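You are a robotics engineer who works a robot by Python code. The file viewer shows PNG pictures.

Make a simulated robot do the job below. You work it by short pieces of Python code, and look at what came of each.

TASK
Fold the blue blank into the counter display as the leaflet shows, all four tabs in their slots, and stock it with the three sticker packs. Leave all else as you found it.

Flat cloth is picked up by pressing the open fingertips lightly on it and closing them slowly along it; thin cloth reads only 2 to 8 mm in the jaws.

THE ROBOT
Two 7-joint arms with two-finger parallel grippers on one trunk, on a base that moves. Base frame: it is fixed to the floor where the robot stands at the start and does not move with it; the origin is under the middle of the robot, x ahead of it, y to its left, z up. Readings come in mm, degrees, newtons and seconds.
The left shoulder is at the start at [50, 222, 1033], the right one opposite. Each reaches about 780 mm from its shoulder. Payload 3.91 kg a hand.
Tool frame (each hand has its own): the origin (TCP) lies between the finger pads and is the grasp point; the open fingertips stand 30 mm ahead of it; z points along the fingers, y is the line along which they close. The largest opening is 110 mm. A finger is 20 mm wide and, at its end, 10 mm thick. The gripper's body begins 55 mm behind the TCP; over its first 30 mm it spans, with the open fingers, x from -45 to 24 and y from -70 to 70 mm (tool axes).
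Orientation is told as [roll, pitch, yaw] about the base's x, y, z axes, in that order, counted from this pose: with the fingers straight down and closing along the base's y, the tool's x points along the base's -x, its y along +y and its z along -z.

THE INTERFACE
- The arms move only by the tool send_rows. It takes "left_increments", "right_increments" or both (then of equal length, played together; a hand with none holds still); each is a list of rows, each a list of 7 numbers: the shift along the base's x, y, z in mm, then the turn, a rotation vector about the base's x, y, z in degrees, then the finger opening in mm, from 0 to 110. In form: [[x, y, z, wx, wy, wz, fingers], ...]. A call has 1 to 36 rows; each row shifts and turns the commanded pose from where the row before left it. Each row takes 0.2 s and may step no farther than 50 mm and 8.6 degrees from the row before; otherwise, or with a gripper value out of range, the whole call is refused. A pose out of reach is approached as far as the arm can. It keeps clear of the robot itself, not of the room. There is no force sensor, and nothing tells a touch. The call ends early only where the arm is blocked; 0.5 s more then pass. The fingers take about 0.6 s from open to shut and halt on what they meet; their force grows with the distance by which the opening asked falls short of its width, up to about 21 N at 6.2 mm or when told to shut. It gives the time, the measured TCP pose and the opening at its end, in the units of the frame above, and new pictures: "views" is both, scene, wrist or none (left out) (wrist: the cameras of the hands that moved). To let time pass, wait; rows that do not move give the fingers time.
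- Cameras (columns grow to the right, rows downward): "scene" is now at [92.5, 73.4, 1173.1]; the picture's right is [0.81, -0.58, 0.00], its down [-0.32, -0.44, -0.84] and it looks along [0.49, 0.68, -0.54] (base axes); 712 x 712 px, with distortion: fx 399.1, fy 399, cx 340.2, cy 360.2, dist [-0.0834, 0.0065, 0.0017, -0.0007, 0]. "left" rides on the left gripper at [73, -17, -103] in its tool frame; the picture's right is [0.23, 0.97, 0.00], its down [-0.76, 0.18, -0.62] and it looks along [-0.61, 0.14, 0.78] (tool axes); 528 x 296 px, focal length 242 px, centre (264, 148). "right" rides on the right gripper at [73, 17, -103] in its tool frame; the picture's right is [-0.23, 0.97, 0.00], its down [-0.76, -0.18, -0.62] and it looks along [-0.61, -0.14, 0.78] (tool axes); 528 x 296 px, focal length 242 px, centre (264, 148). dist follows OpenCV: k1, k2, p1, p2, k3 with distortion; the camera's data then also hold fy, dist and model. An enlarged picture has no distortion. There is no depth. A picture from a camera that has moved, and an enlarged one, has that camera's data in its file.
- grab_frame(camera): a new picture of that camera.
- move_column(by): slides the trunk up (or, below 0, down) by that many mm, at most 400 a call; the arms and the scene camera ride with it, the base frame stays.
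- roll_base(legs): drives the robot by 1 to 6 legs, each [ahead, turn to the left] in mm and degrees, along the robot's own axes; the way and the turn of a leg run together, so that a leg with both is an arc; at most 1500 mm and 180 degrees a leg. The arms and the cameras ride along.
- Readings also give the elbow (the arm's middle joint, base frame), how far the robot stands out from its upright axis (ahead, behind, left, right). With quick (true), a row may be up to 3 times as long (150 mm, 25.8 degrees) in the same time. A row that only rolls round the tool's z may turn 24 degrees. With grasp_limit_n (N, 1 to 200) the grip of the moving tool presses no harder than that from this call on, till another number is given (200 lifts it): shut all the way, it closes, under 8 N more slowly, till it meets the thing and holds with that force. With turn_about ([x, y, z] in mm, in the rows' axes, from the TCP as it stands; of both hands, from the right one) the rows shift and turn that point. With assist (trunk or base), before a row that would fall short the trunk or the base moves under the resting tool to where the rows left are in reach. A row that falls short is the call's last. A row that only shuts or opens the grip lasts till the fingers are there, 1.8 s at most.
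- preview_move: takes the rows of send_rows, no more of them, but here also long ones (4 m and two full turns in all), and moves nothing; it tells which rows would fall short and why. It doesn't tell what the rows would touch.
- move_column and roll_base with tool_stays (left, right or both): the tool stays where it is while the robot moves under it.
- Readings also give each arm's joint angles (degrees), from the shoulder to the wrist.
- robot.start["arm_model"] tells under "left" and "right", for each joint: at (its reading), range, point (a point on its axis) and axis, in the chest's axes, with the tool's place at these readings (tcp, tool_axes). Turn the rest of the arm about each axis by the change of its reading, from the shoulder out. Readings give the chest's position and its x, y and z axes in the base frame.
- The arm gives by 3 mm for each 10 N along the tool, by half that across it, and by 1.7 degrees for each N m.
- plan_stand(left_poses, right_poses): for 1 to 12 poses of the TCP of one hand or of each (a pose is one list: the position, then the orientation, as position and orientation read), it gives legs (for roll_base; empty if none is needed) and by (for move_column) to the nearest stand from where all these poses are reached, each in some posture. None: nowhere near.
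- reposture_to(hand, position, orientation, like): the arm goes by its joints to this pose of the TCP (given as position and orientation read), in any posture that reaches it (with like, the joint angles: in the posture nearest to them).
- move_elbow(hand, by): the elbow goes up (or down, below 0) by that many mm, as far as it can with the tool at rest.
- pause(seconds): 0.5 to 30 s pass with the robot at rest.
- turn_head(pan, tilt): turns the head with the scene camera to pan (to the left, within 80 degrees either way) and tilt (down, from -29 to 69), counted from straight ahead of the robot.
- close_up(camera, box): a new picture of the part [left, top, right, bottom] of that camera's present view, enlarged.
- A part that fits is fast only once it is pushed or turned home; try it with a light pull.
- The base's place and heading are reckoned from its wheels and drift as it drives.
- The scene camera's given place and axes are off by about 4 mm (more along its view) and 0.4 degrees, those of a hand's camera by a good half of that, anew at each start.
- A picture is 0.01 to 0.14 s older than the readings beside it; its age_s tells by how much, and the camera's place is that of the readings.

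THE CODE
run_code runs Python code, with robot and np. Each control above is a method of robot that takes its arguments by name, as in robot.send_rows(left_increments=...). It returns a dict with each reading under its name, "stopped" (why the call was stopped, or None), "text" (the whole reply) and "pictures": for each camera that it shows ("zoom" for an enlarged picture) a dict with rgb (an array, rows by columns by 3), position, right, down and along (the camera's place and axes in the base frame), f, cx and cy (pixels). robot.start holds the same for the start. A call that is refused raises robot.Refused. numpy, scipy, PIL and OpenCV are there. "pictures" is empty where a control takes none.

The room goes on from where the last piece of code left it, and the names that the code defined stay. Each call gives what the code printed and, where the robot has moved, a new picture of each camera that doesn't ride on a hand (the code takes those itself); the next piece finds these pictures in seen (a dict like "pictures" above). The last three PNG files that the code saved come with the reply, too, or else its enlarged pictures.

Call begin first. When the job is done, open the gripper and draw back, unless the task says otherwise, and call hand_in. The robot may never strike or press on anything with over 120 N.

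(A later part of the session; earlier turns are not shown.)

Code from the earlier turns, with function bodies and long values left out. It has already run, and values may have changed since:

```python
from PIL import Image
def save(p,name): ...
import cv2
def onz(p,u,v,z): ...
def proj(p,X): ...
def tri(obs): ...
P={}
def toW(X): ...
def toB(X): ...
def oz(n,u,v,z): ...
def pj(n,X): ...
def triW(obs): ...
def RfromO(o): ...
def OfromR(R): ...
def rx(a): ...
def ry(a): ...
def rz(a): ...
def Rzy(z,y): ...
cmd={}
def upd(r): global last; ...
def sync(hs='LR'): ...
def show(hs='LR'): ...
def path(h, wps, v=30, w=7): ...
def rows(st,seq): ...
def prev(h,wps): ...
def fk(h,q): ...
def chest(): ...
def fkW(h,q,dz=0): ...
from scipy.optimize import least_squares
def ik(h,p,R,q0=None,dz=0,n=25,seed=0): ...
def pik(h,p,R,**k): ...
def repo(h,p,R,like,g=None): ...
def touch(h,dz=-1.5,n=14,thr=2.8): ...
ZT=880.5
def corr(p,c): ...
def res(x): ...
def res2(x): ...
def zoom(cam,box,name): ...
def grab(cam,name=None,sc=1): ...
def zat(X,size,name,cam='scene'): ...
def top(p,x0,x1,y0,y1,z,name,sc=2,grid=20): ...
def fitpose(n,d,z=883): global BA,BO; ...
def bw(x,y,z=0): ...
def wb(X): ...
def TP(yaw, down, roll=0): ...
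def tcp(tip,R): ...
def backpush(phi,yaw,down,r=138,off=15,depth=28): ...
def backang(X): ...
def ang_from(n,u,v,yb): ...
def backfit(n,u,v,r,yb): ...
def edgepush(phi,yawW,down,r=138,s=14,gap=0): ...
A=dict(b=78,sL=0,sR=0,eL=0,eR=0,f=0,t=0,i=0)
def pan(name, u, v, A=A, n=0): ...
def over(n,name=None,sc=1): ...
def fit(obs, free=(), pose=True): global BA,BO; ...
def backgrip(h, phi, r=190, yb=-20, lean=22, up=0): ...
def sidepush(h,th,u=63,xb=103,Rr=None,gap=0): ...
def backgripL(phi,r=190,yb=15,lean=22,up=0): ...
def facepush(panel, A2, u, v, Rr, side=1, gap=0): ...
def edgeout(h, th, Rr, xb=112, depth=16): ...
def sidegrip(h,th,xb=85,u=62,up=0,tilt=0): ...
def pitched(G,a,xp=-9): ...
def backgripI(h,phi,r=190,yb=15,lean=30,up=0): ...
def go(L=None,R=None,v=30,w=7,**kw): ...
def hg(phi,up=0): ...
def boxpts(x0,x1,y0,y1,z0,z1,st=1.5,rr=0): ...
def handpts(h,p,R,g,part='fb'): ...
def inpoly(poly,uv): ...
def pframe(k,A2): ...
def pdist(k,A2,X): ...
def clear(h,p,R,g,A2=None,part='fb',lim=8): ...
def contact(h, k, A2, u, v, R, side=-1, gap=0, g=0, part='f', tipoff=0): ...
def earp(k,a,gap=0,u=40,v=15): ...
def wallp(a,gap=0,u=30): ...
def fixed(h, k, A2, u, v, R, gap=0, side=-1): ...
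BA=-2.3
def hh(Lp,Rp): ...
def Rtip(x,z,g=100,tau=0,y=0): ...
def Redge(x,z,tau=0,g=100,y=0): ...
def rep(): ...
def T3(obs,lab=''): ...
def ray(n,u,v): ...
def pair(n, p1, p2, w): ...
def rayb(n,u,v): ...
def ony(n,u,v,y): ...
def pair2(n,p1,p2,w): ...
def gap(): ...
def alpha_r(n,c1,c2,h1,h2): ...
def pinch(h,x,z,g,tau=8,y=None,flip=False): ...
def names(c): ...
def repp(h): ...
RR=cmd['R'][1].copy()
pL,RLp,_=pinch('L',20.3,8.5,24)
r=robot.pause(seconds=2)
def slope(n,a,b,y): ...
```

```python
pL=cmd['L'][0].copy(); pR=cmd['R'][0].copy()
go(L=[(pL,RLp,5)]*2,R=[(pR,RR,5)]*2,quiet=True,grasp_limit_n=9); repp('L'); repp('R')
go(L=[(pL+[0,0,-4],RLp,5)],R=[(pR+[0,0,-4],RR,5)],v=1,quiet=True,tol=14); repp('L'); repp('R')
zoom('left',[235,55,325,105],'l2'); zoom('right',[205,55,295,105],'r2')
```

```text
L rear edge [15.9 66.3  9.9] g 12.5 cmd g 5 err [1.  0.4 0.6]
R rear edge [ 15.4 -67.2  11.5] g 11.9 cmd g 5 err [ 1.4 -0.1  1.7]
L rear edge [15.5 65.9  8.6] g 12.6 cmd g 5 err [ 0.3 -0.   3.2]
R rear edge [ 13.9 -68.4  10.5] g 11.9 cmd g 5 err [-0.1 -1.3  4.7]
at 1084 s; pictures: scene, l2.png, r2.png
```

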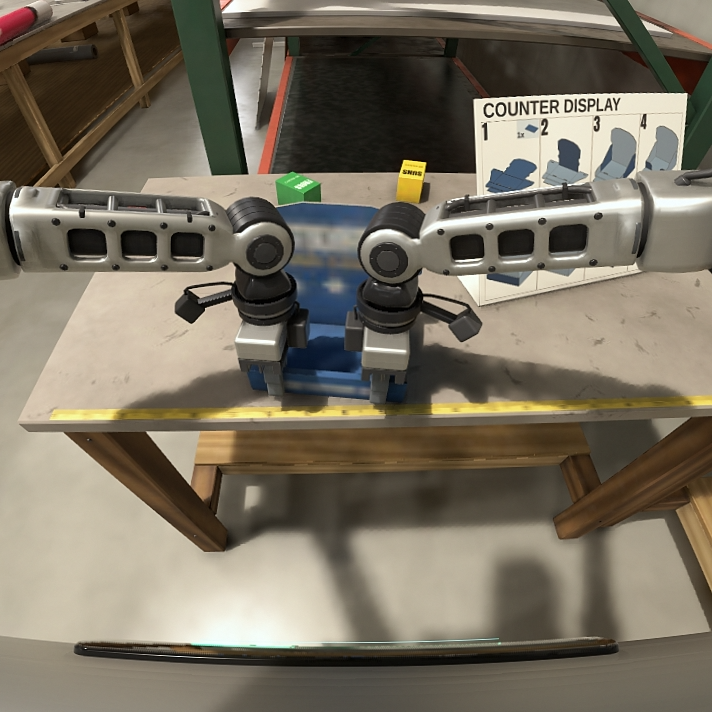

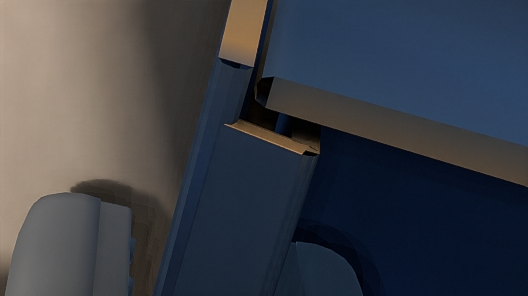

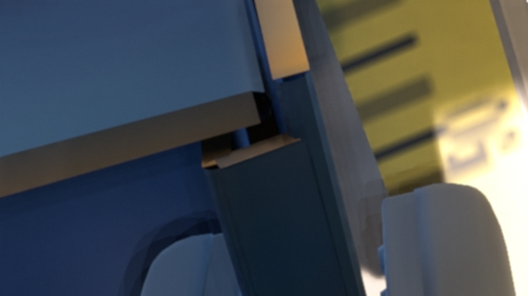

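```python
slope('l2',(224,125),(303,155),98); slope('l2',(266,107),(528,186),100)
go(L=[(pL+[0,0,-4],RLp,5)]*3,R=[(pR+[0,0,-4],RR,5)]*3,quiet=True,tol=14,grasp_limit_n=4); repp('L'); repp('R')
go(L=[(pL+[0,0,-5],RLp,5)],R=[(pR+[0,0,-5.5],RR,5)],v=0.5,quiet=True,tol=14); repp('L'); repp('R')
zoom('left',[235,55,325,105],'l2'); zoom('right',[205,55,295,105],'r2')
```

```text
l2 [10.8 98.  34.7] [17.3 98.  36.4] len 6.8 elev 15.0
l2 [ 13.6 100.   34. ] [ 34.9 100.   35.7] len 21.3 elev 4.6
L rear edge [15.4 65.9  8.1] g 13.1 cmd g 5 err [ 0.4 -0.   2.8]
R rear edge [ 13.5 -67.8   8.4] g 13.6 cmd g 5 err [-1.1 -0.8  2.7]
L rear edge [15.7 65.8  8. ] g 13.3 cmd g 5 err [ 0.7 -0.1  3.7]
R rear edge [ 14.5 -67.9   7.6] g 13.5 cmd g 5 err [-0.1 -0.8  3.4]
at 1086 s; pictures: scene, l2.png, r2.png
```

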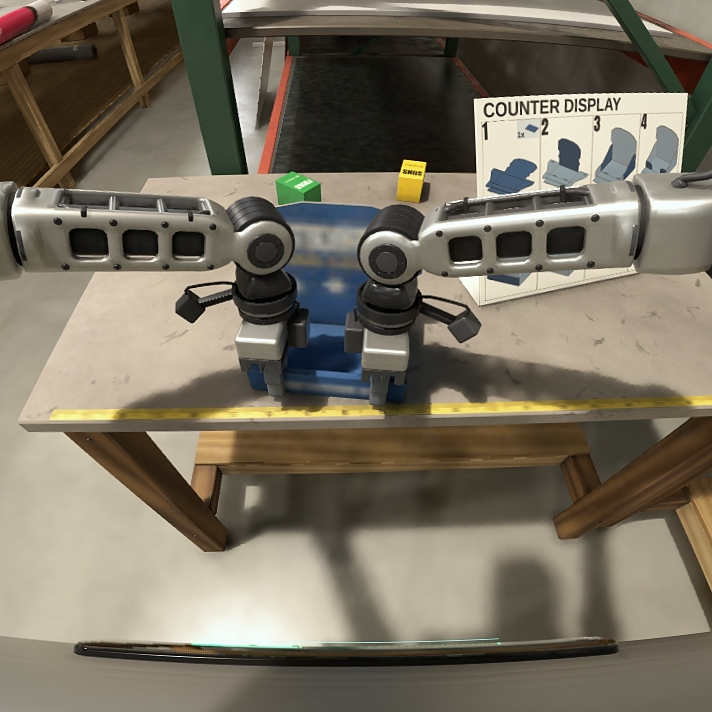

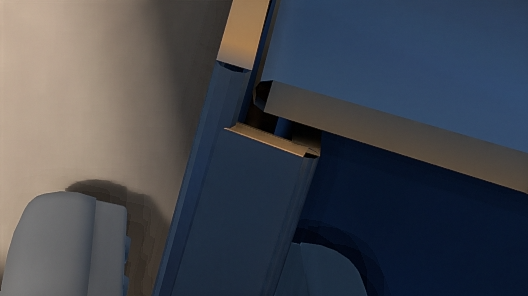

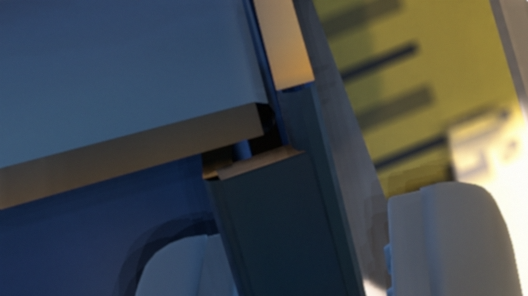

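```python
slope('l2',(224,129),(303,157),98); slope('l2',(265,111),(528,193),100)
go(R=[(pR+[0,0,-2],RR,26)]*2,quiet=True,tol=14,grasp_limit_n=200); repp('L'); repp('R')
# roll centre now lies near x=11 in the old frame
go(R=[pinch('R',23,30,26),pinch('R',26,62,26)],v=8,quiet=True); 
go(R=[pinch('R',13,60,0)]*3,v=8,quiet=True); repp('L'); repp('R')
grab('right','r1',2); zoom('left',[235,55,325,105],'l2'); zat(bw(20,0,40),330,'z1')
```

```text
l2 [10.5 98.  33.9] [17.1 98.  35.1] len 6.6 elev 10.1
l2 [ 13.3 100.   33.2] [ 34.6 100.   34.8] len 21.4 elev 4.4
L rear edge [15.7 65.8  7.9] g 13.3 cmd g 5 err [ 0.7 -0.1  3.6]
R rear edge [ 19.4 -66.6   7. ] g 26.4 cmd g 26 err [-1.3  0.6  0.3]
L rear edge [15.9 65.5  7.5] g 13.3 cmd g 5 err [ 0.8 -0.3  3.2]
R rear edge [ 12.1 -67.3  61.5] g 0.0 cmd g 0 err [-0.9 -1.3  1.5]
at 1089 s; pictures: scene, r1.png, l2.png, z1.png
```

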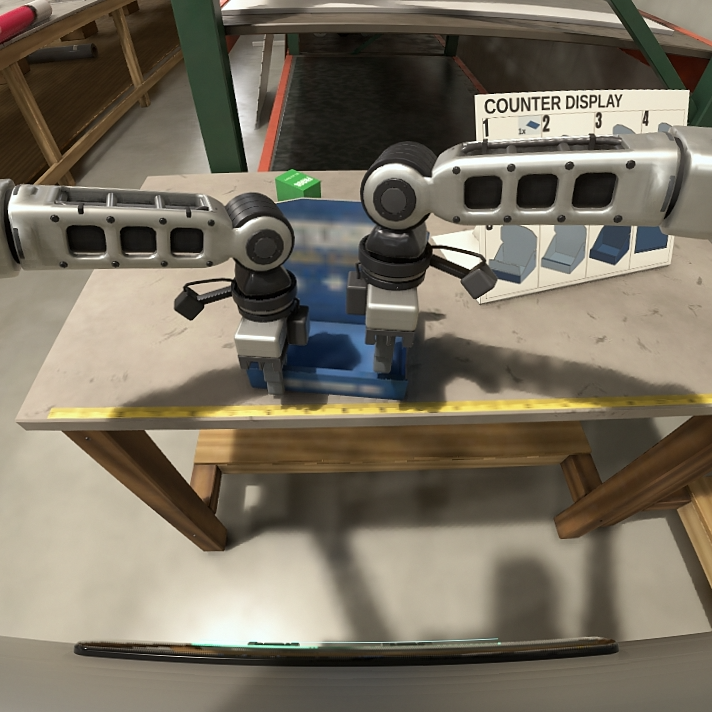

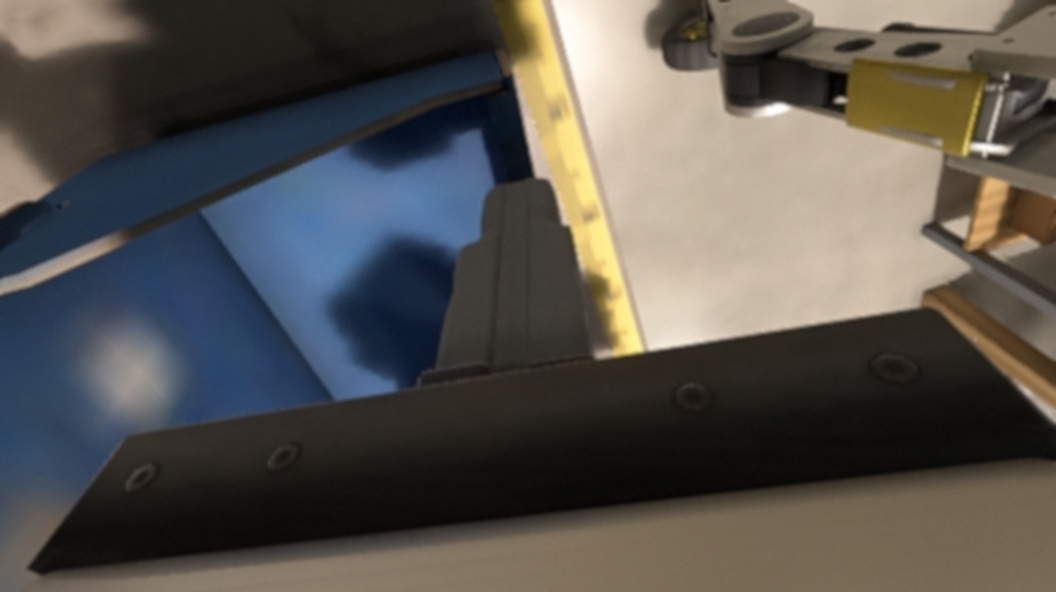

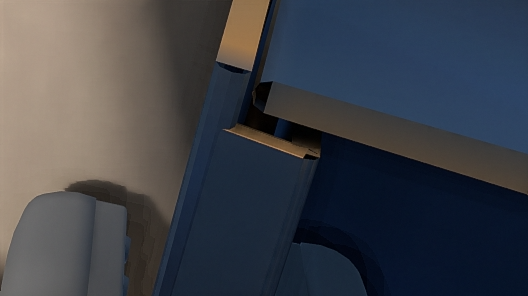

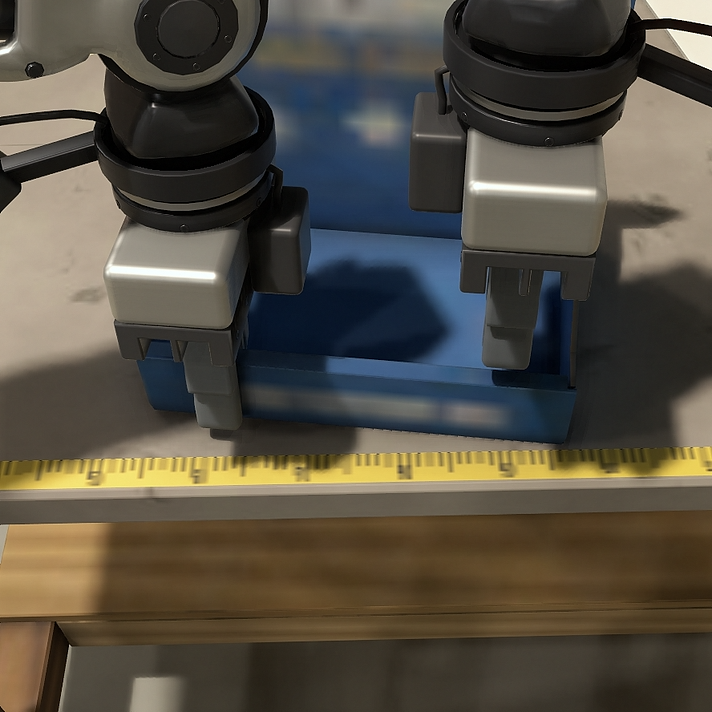

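```python
go(R=[pinch('R',13.5,47,0)],v=4,quiet=True); repp('R')
go(R=[pinch('R',13.5,39.5,0)],v=1.5,quiet=True); repp('R'); repp('L')
zoom('left',[235,55,325,105],'l2')
go(L=[(pL+[0,0,-1],RLp,28)]*2,quiet=True,grasp_limit_n=200); repp('L'); repp('R')
r=robot.pause(seconds=10); upd(r); repp('R')
zoom('left',[235,55,325,105],'l3'); grab('left','l1',2)
```

```text
R rear edge [ 12.9 -66.4  47.6] g 0.0 cmd g 0 err [-0.6 -0.3  0.6]
R rear edge [ 13.  -68.   46.2] g 0.0 cmd g 0 err [-0.5 -2.   6.7]
L rear edge [17.1 65.4  6.1] g 13.7 cmd g 5 err [ 1.7 -0.4  1.8]
L rear edge [23.7 65.3  7.5] g 28.3 cmd g 28 err [ 1.1 -0.8  0.2]
R rear edge [ 13.1 -68.   45.8] g 0.0 cmd g 0 err [-0.4 -2.   6.3]
R rear edge [ 13.3 -67.7  45.7] g 0.0 cmd g 0 err [-0.3 -1.7  6.2]
at 1102 s; pictures: scene, l2.png, l3.png, l1.png
```

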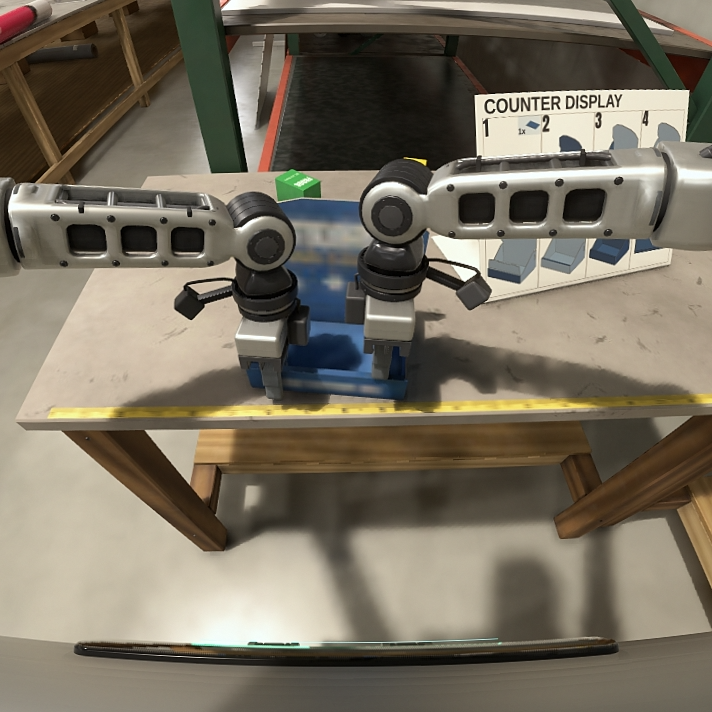

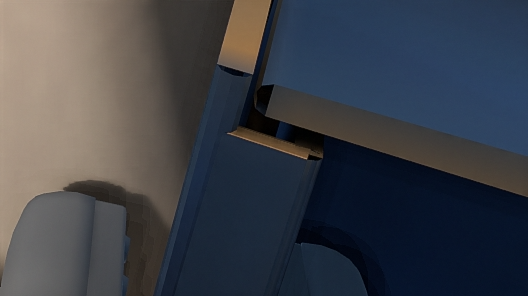

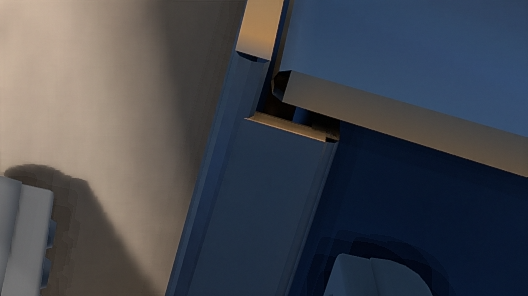

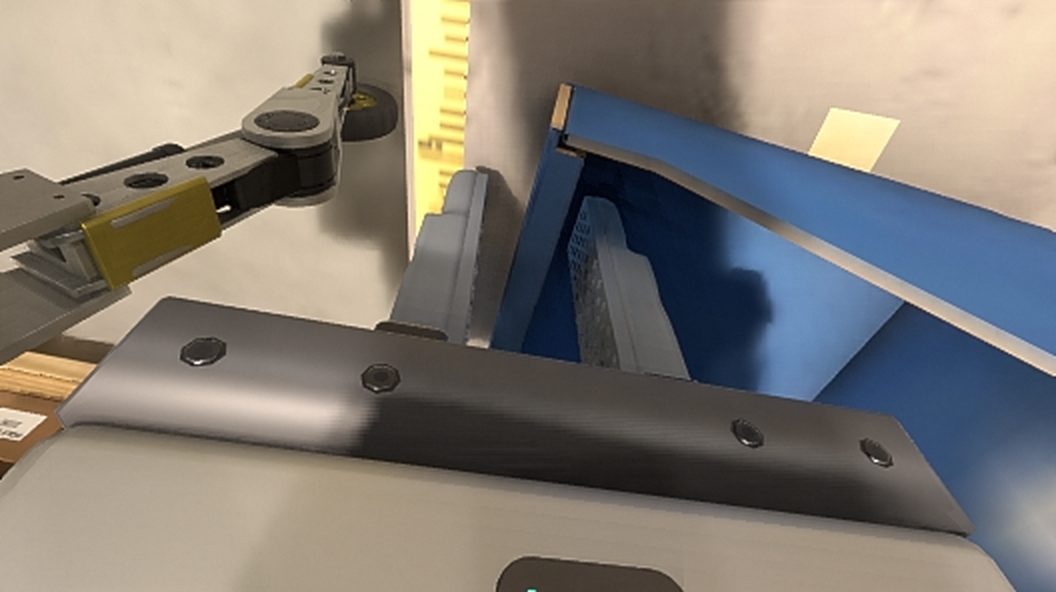

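```python
go(R=[pinch('R',13.5,50,0)],v=2,quiet=True)
go(R=[pinch('R',13.5,90,0)],v=15,quiet=True)
r=robot.pause(seconds=8); upd(r)
zoom('left',[235,55,325,105],'l3'); grab('left','l1',2); grab('right','r1',2)
```

```text
at 1113 s; pictures: scene, l3.png, l1.png, r1.png
```

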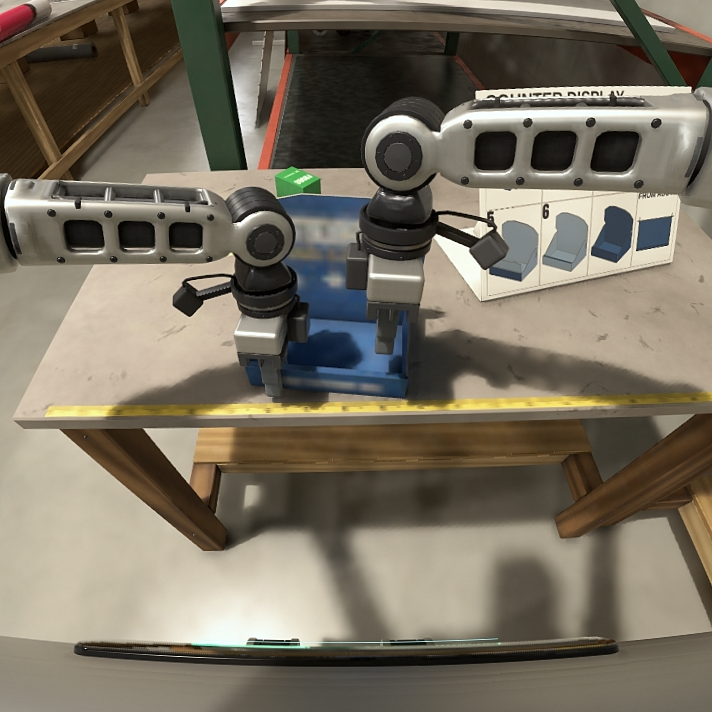

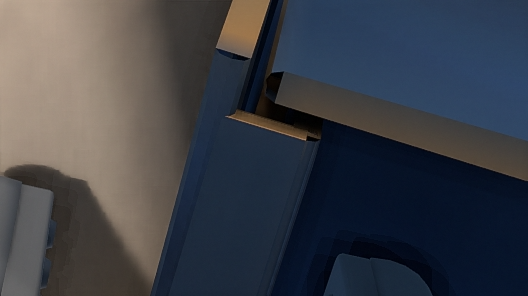

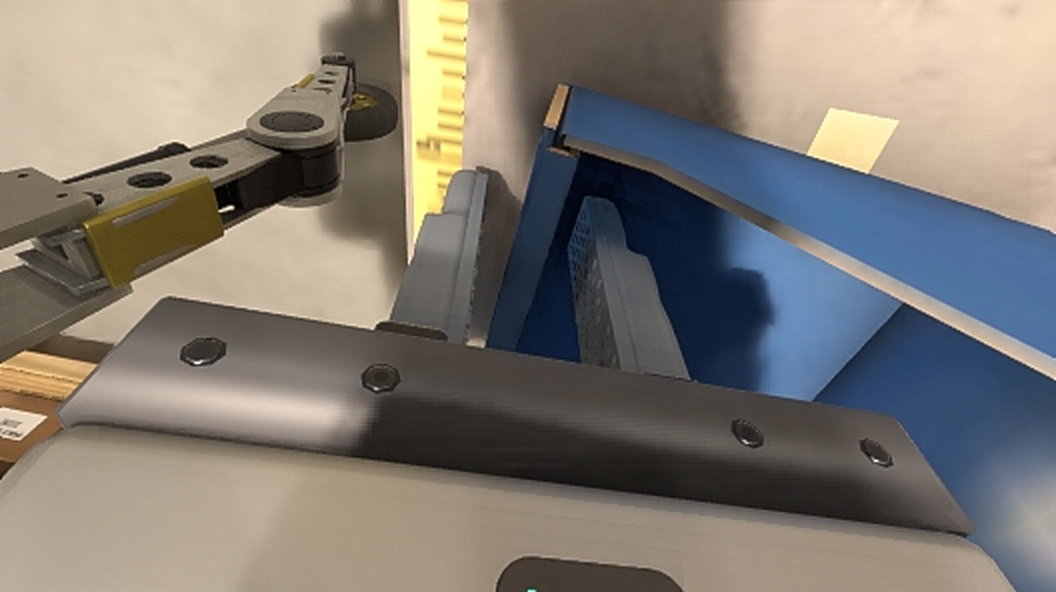

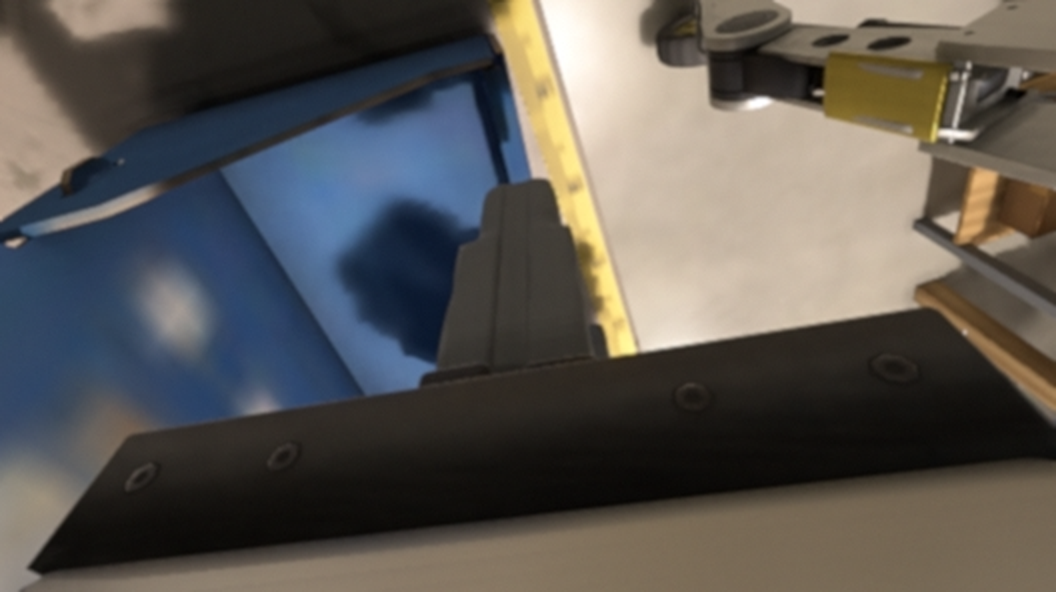

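```python
go(L=[(pL+[0,0,3],RLp,28),(pL+[0,0,70],RLp,28),(pL+[-5,10,120],RLp,28)],v=10,quiet=True)
go(R=[(np.array([420,-150,1060.]),None,0)],v=25)
zat(bw(40,0,50),330,'z1')
# camera-aiming helper
CAMR={'L':np.array([[0.23,0.97,0],[-0.76,0.18,-0.62],[-0.61,0.14,0.78]]),'R':np.array([[-0.23,0.97,0],[-0.76,-0.18,-0.62],[-0.61,-0.14,0.78]])}
CAMP={'L':np.array([73,-17,-103.]),'R':np.array([73,17,-103.])}
def view(h,p,R_,X):
    c=p+R_@CAMP[h]; d=CAMR[h]@(R_.T@(np.atleast_2d(X)-c).T); return np.stack([264+242*d[0]/d[2],148+242*d[1]/d[2]],1).round(),wb(c).round()
tabs=np.array([bw(16,56,2),bw(16,-56,2)])
for yaw,dn,pos in [(-120,45,bw(40,110,150)),(-130,50,bw(30,90,140)),(-120,30,bw(30,70,130)),(-110,35,bw(40,70,120))]:
    R_=TP(BA+yaw,dn); print(yaw,dn,view('L',pos,R_,tabs),clear('L',pos,R_,0,lim=30)); prev('L',[(pos,R_,0)])
```

```text
R p [ 419.  -149.2 1060.7] err [-1.   0.8  0.7] rerr [-0.1  0.  -0. ] g 0.0 q [103, 43, -99, 114, 106, -88, -16] elb [ 322. -415. 1263.]
-120 45 (array([[246., 105.],
       [213.,  16.]]), array([ 65., 120., 274.])) {'b': 10.8}
L every row is in reach
-130 50 (array([[241., 111.],
       [188.,  19.]]), array([ 50.,  87., 266.])) {'b': 6.5}
L every row is in reach
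-120 30 (array([[246., 170.],
       [211.,  82.]]), array([ 71., 107., 245.])) {'b': -1.0}
L every row is in reach
-110 35 (array([[262., 157.],
       [241.,  62.]]), array([ 71., 104., 239.])) {'b': 2.9}
L every row is in reach
at 1117 s; pictures: scene, z1.png
```

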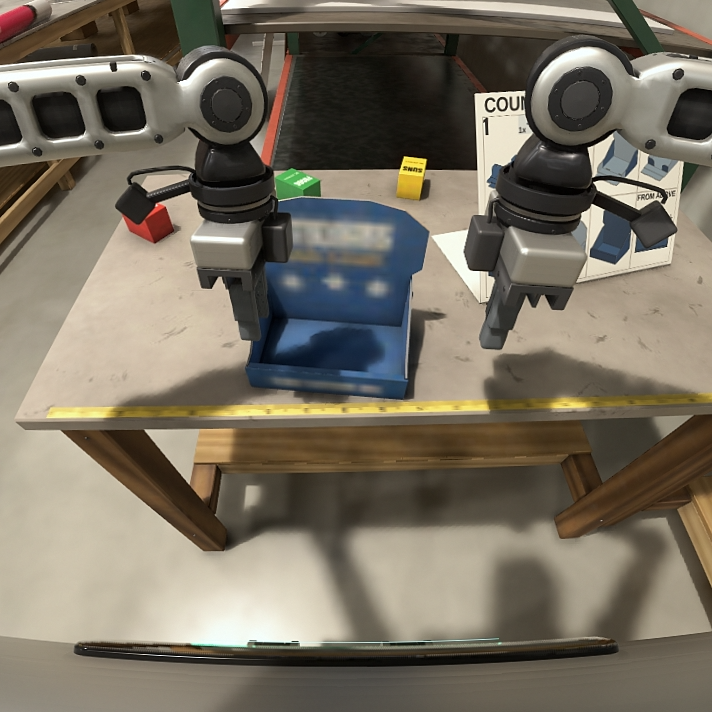

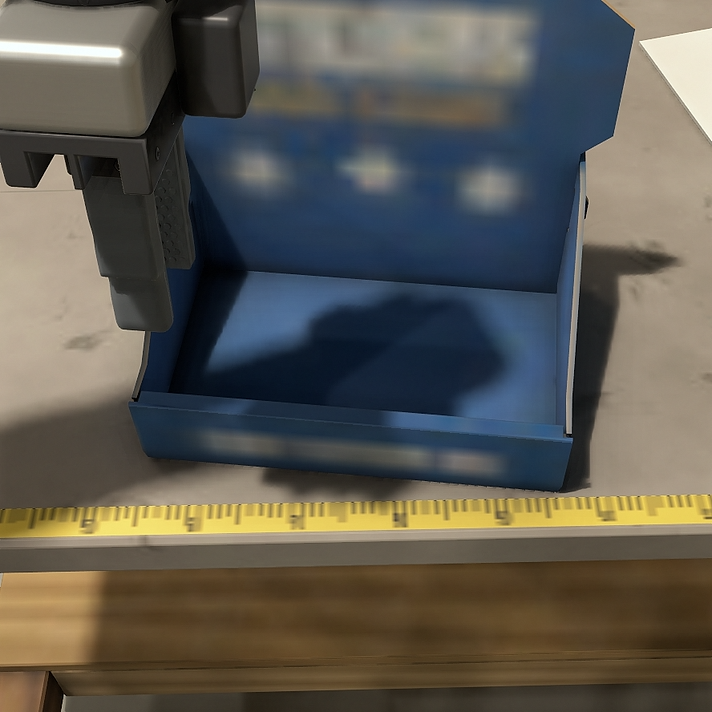

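```python
A.update(f=89,t=91,i=88,sL=90,sR=90)
fit([('z1','f',42,102,129,403,-1.15),('z1','f',0,102,146,456,-1.15),('z1','f',0,-102,561,491,-1.15),('z1','f',42,-102,573,440,-1.15),('z1','b',110,-113,614,136),('z1','b',170,-113,634,30),('z1','fl',130,-100,556,294),('z1','fl',130,100,204,268)],free=('b',),pose=True)
tabs=np.array([bw(9,56,2),bw(9,-56,2)])
pos=bw(50,20,235); R_=TP(BA-115,40)
print(view('L',pos,R_,tabs),clear('L',pos,R_,0,lim=40))
wp=[(bw(0,80,240),None,0),(pos,R_,0)]
for s_ in path('L',wp,20,6):
    c=clear('L',*s_,lim=15)
    if c: print(s_[0].round(),c)
prev('L',wp)
```

```text
BO [455.4  16.5 880.5] BA -6.16 {'b': 89.9, 'sL': 90, 'sR': 90, 'eL': 86.3, 'eR': 89.0, 'f': 89, 't': 91, 'i': 88} res [ 0.6  2.   0.3  0.2 -0.6  0.  -0.8  1.4 -0.7  1.1  0.5 -0.7  0.7 -2.1
  0.  -1.9]
(array([[269., 190.],
       [249., 119.]]), array([ 79.,  42., 357.])) {}
L every row is in reach
at 1117 s; pictures: scene
```

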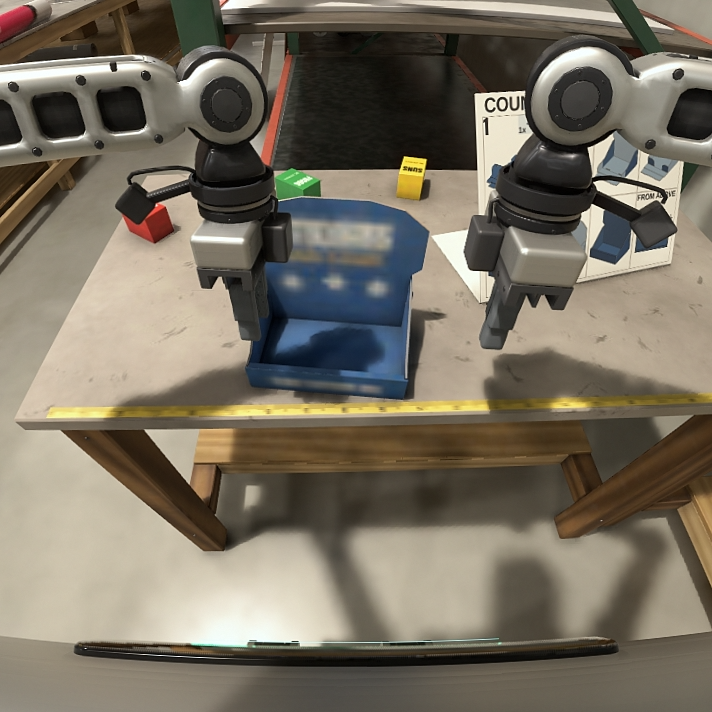

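```python
pos=bw(70,85,235); R_=TP(BA-115,40)
print(view('L',pos,R_,tabs),clear('L',pos,R_,90,lim=40))
go(L=[(bw(0,90,240),None,90),(pos,R_,90)],v=25)
grab('left','l1',2)
for i,t_ in enumerate(tabs): zat(t_,60,'l%d'%(i+2),cam='left')
```

```text
(array([[269., 145.],
       [250.,  78.]]), array([ 99., 107., 357.])) {'b': 17.9}
L p [ 535.1   93.3 1116.6] err [ 1.  -0.2  1.1] rerr [0.3 0.1 0.1] g 90.2 q [93, 33, -92, 68, 142, -88, 94] elb [ 364.  368. 1231.]
at 1123 s; pictures: scene, l1.png, l2.png, l3.png
```

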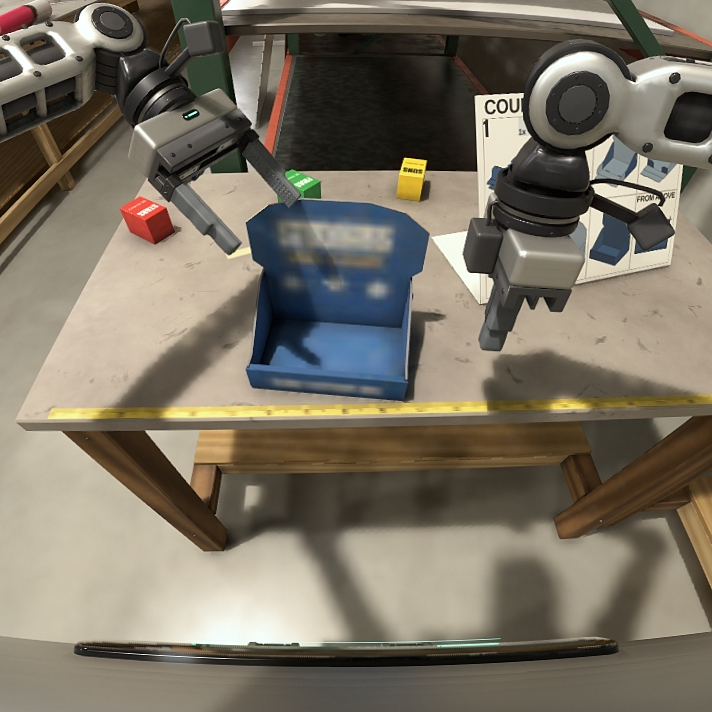

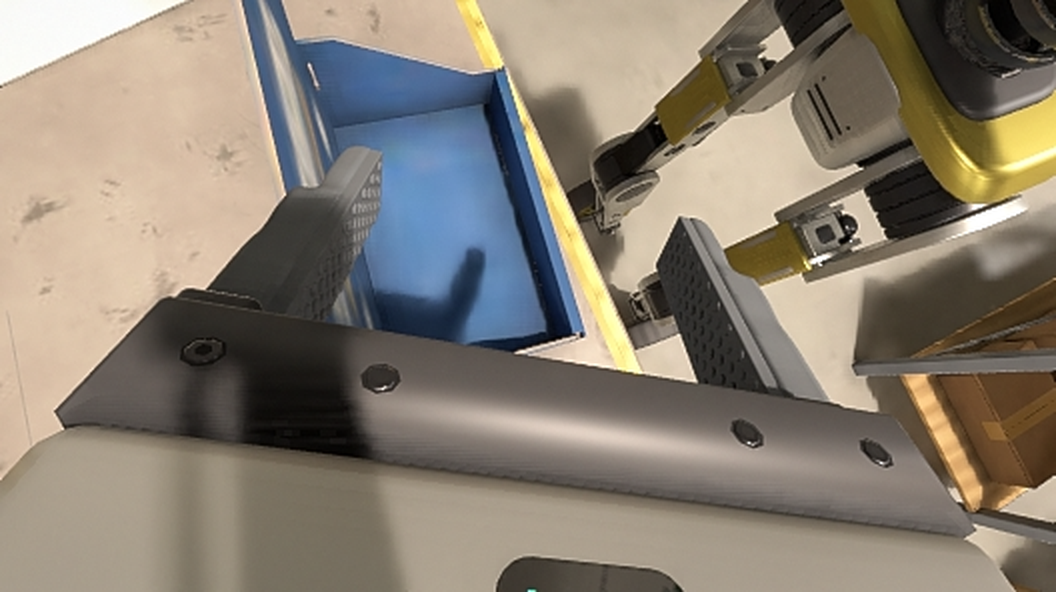

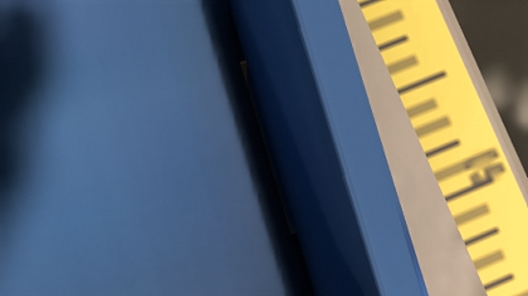

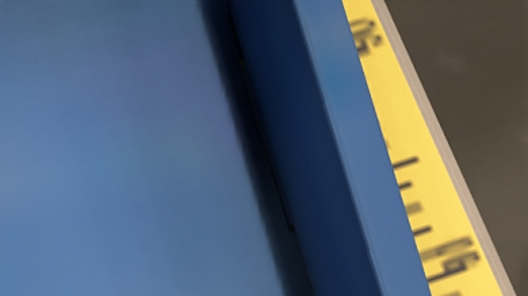

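```python
def bright(n,box=None,gam=0.45,sc=2):
    a=P[n]['rgb'].astype(float)/255
    if box: a=a[box[1]:box[3],box[0]:box[2]]
    return cv2.resize((255*a**gam).astype(np.uint8),None,fx=sc,fy=sc,interpolation=cv2.INTER_CUBIC)
Image.fromarray(np.hstack([bright('l2',[180,20,380,280],sc=3),bright('l3',[180,20,380,280],sc=3)])).save('b.png')
```

```text
at 1123 s; pictures: b.png
```

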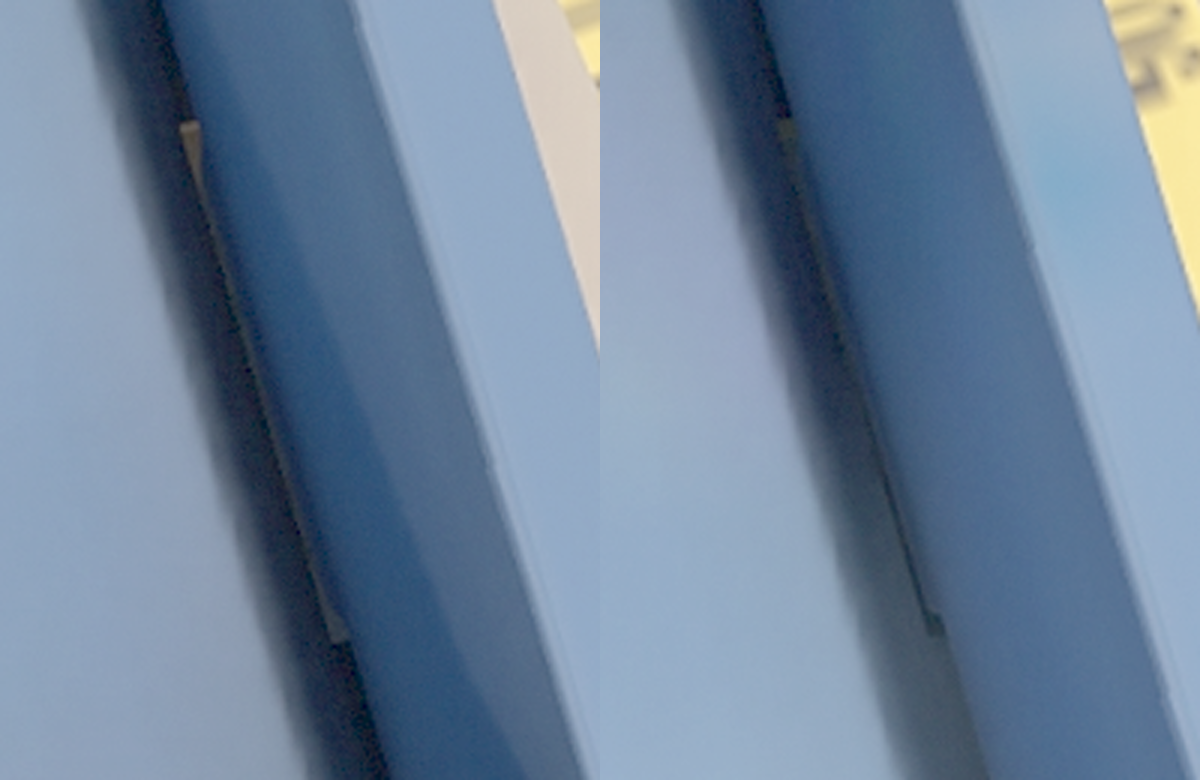

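```python
go(L=[(bw(10,130,240),TP(BA-100,55),60),(np.array([420,260,1080.]),TP(-90,85),60)],R=[(np.array([330,-260,1000.]),None,0)],v=25)
s=grab('scene','s1')
zoom('scene',[470,80,700,310],'z2')
zoom('scene',[100,130,450,480],'z3')
```

```text
L p [ 421.5  260.4 1081.1] err [1.5 0.4 1.1] rerr [0.1 0.1 0.1] g 60.2 q [115, 68, -107, 120, 104, -87, 141] elb [ 227.  489. 1265.]
R p [ 327.2 -262.2  999.5] err [-2.8 -2.2 -0.5] rerr [-0.2  0.1 -0. ] g 0.0 q [97, 74, -105, 136, 93, -87, -24] elb [ 197. -506. 1222.]
at 1125 s; pictures: scene, s1.png, z2.png, z3.png
```

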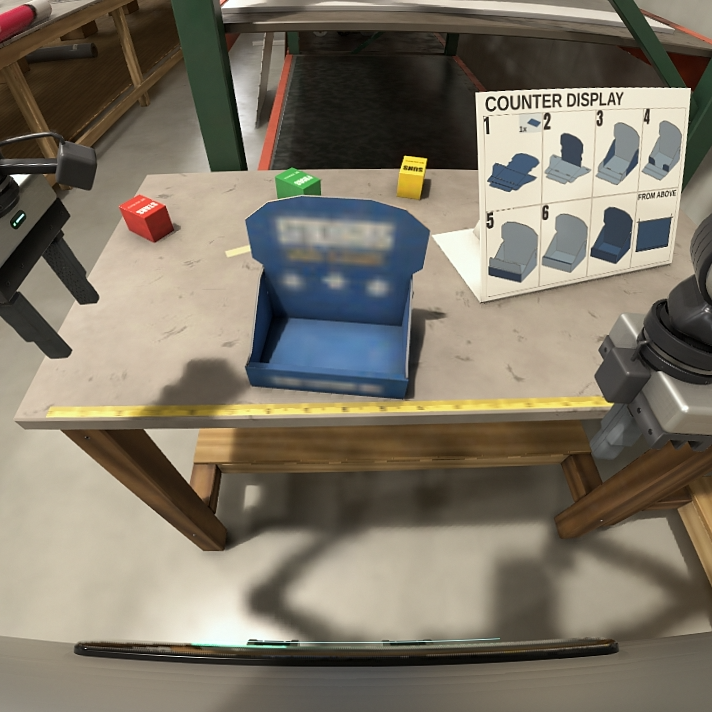

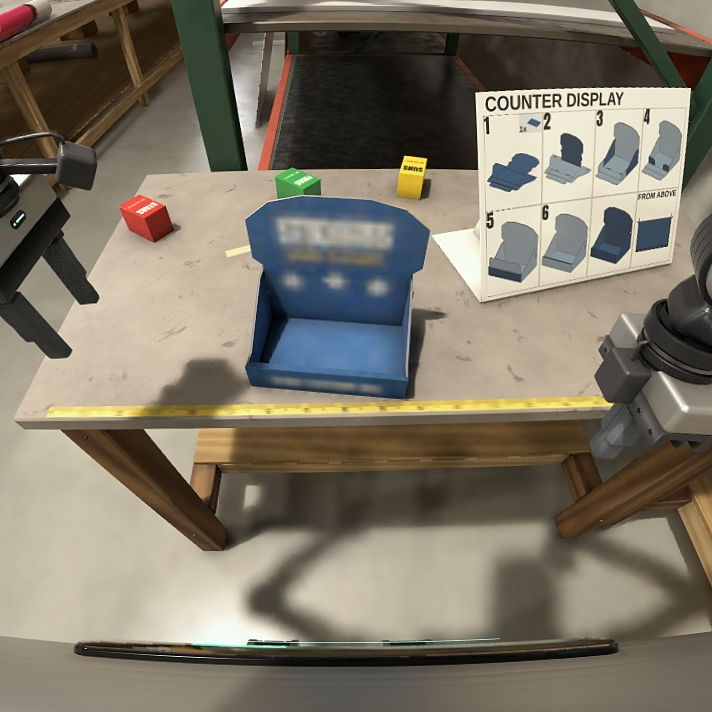

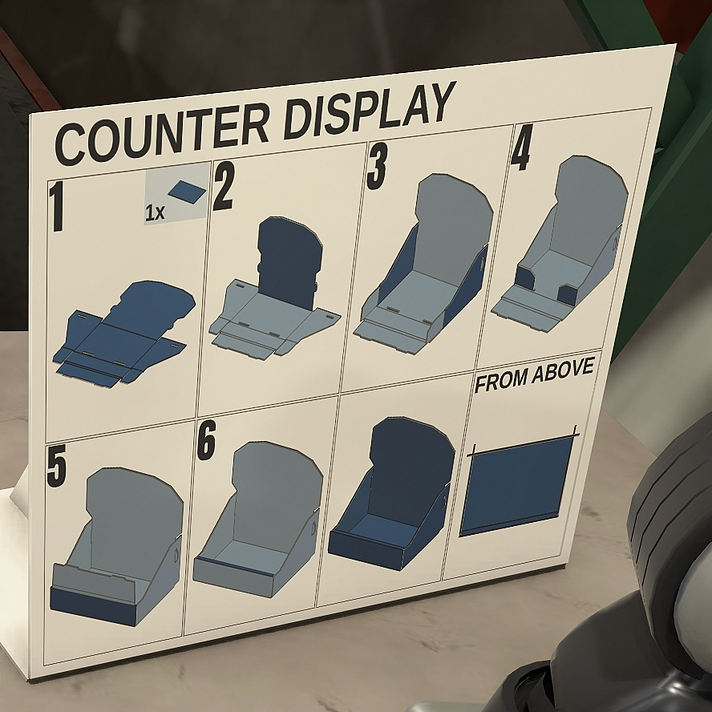

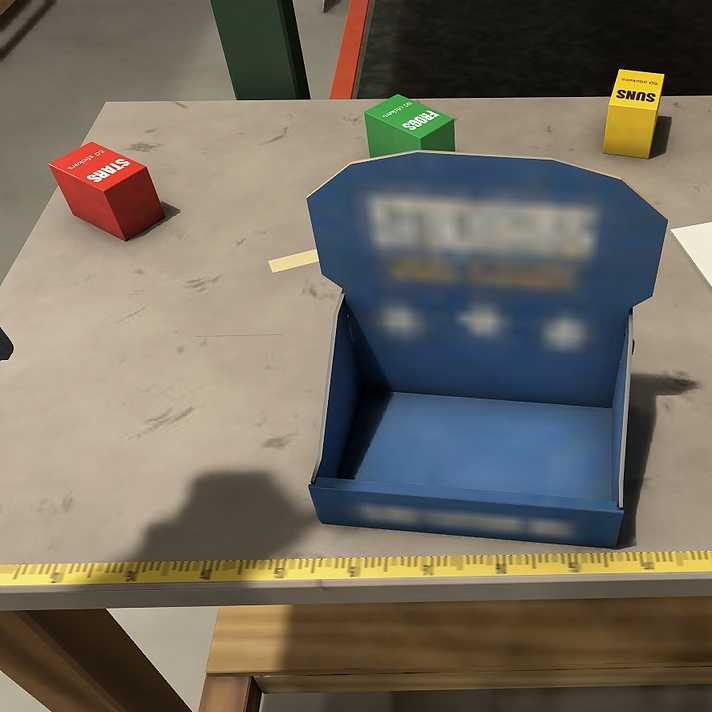

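```python
zoom('scene',[110,180,185,255],'pr'); zoom('scene',[262,150,337,225],'pg'); zoom('scene',[375,140,450,215],'py')
```

```text
at 1125 s; pictures: pr.png, pg.png, py.png
```

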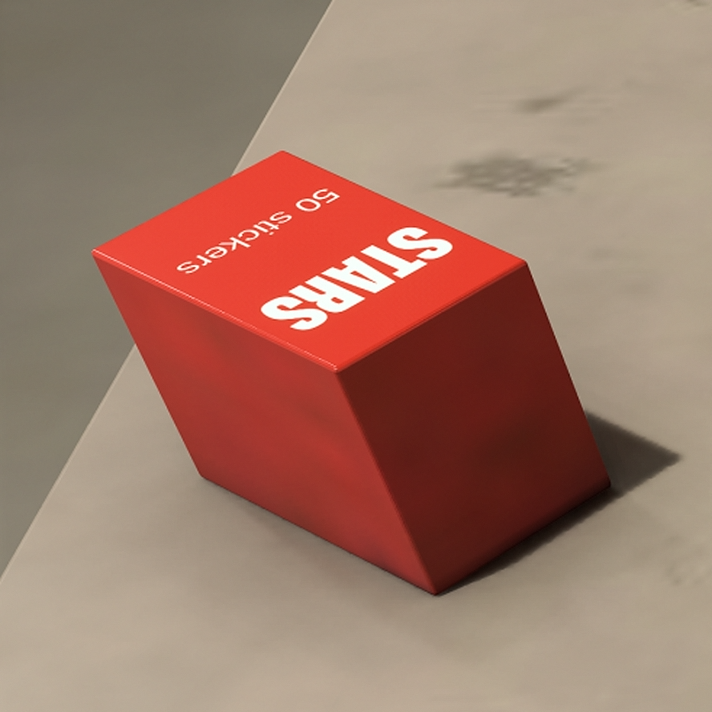

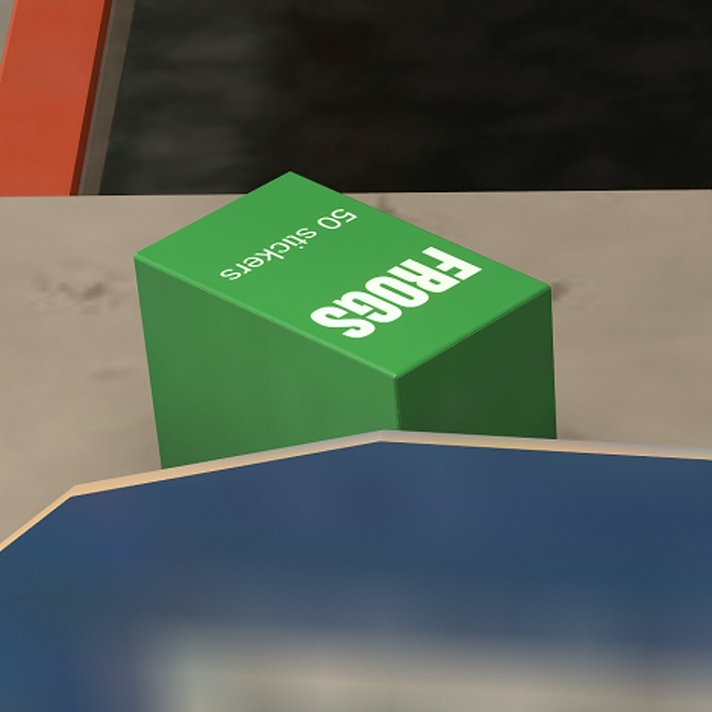

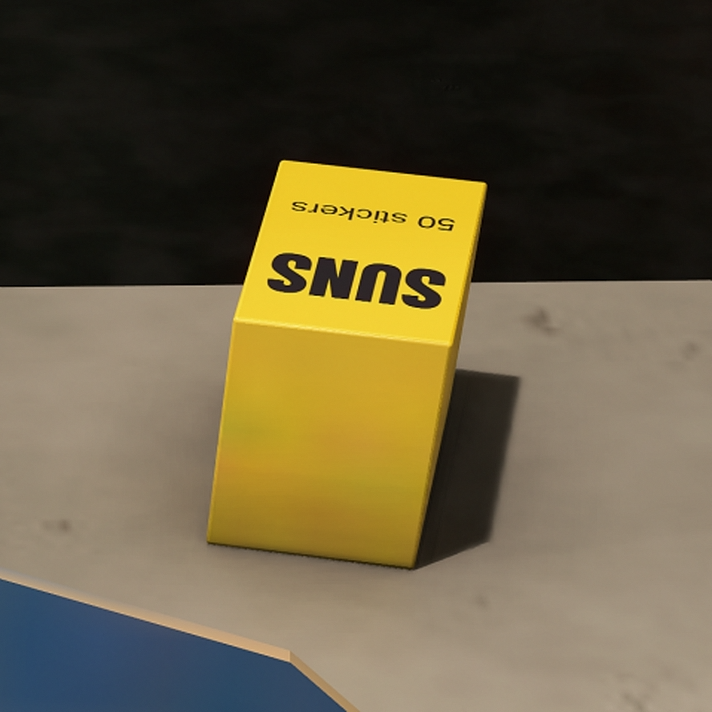

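```python
def boxfit(obs,x0,dims=None):
    # obs: (pic,sl,sw,top,u,v); sl=+1 is the '50 stickers' end (long axis), sw=+1 left of it
    def f(x):
        l,w_,h_=x[3:6] if dims is None else dims; r_=[]
        for n,sl,sw,tp,u,v in obs:
            X=np.r_[x[:2],ZT]+rz(x[2])@np.array([sl*l/2,sw*w_/2,tp*h_]); p=P[n]
            r_+=list((pj(p,X)[0]-[u,v])*np.linalg.norm(toB(X)-p['position'])/p['f'])
        return r_
    o=least_squares(f,list(x0)+([65,45,55] if dims is None else [])); print(o.x.round(1),'res',np.abs(o.fun).max().round(1)); return o.x
PK={}
PK['r']=boxfit([('pr',1,1,1,92,252),('pr',1,-1,1,282,150),('pr',-1,-1,1,528,262),('pr',-1,1,1,338,372),('pr',1,1,0,201,477),('pr',-1,1,0,436,596),('pr',-1,-1,0,612,486)],[830,360,50])
PK['y']=boxfit([('py',1,1,1,281,160),('py',1,-1,1,488,182),('py',-1,-1,1,452,346),('py',-1,1,1,233,321),('py',-1,1,0,206,543),('py',-1,-1,0,416,569)],[970,-155,-10])
PK['g']=boxfit([('pg',1,1,1,134,256),('pg',1,-1,1,290,171),('pg',-1,-1,1,552,287),('pg',-1,1,1,396,378)],[920,70,45],dims=PK['y'][3:])
for u,v in [(146,173),(300,171),(470,170)]: print(oz('s1',u,v,ZT))
for u,v in [(433,234),(481,300),(673,264),(478,229)]: print('leaflet',oz('s1',u,v,ZT))
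```

```text
[836.7 366.2  55.5  79.7  49.2  54. ] res 0.3
[ 981.1 -159.7  -13.9   80.1   49.7   53.4] res 0.3
[928.1  79.   49.3] res 0.6
[1077.5  455.   880.5]
[1064.5   86.3  880.5]
[1074.  -312.8  880.5]
leaflet [ 812.7 -182.   880.5]
leaflet [ 631.3 -232.4  880.5]
leaflet [ 736.6 -637.7  880.5]
leaflet [ 831.1 -274.   880.5]
at 1125 s; pictures: none, as the robot has not moved
```

```python
for u,v in [(226,550),(205,551),(557,537),(575,538)]: print('foot',oz('s1',u,v,0))
r=robot.turn_head(pan=0,tilt=69); upd(r); grab('scene','s2')
r=robot.turn_head(pan=70,tilt=55); upd(r); grab('scene','s3')
r=robot.turn_head(pan=-70,tilt=55); upd(r); grab('scene','s4')
r=robot.turn_head(pan=0,tilt=50); upd(r); print(r['text'])
```

```text
foot [442.8 356.6   0. ]
foot [438.8 422.8   0. ]
foot [ 463.2 -701.9    0. ]
foot [ 457.1 -761.8    0. ]
t: 1132.7
left_position: [214.1, 697.9, 1081.4]
left_orientation: [0.2, 4.9, 107.5]
left_gripper_width: 60.2
left_joint angles: [114.8, 67.4, -107.2, 119.8, 104.1, -86.7, 141.2]
left_elbow: [-42.5, 857.8, 1263.5]
right_position: [280.8, 171.4, 999.6]
right_orientation: [8.1, 0.2, 102.1]
right_gripper_width: 0.0
right_joint angles: [97.4, 74.2, -104.6, 135.5, 93.3, -86.8, -24.5]
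right_elbow: [230.2, -100.7, 1222.0]
trunk travel left (down, up): [-457.0, 25.0]
robot x, y, heading: [-63.6, 338.2, 17.0]
stands out: [425.0, 293.0, 556.0, 566.0]
chest position: [-62.0, 338.9, 1214.8]
chest axes: [[0.9561, 0.2931, 0.0], [-0.2931, 0.9561, 0.0], [0.0, 0.0, 1.0]]
head pan, tilt: [0.0, 50.0]
at 1133 s; pictures: scene, s2.png, s3.png, s4.png
```

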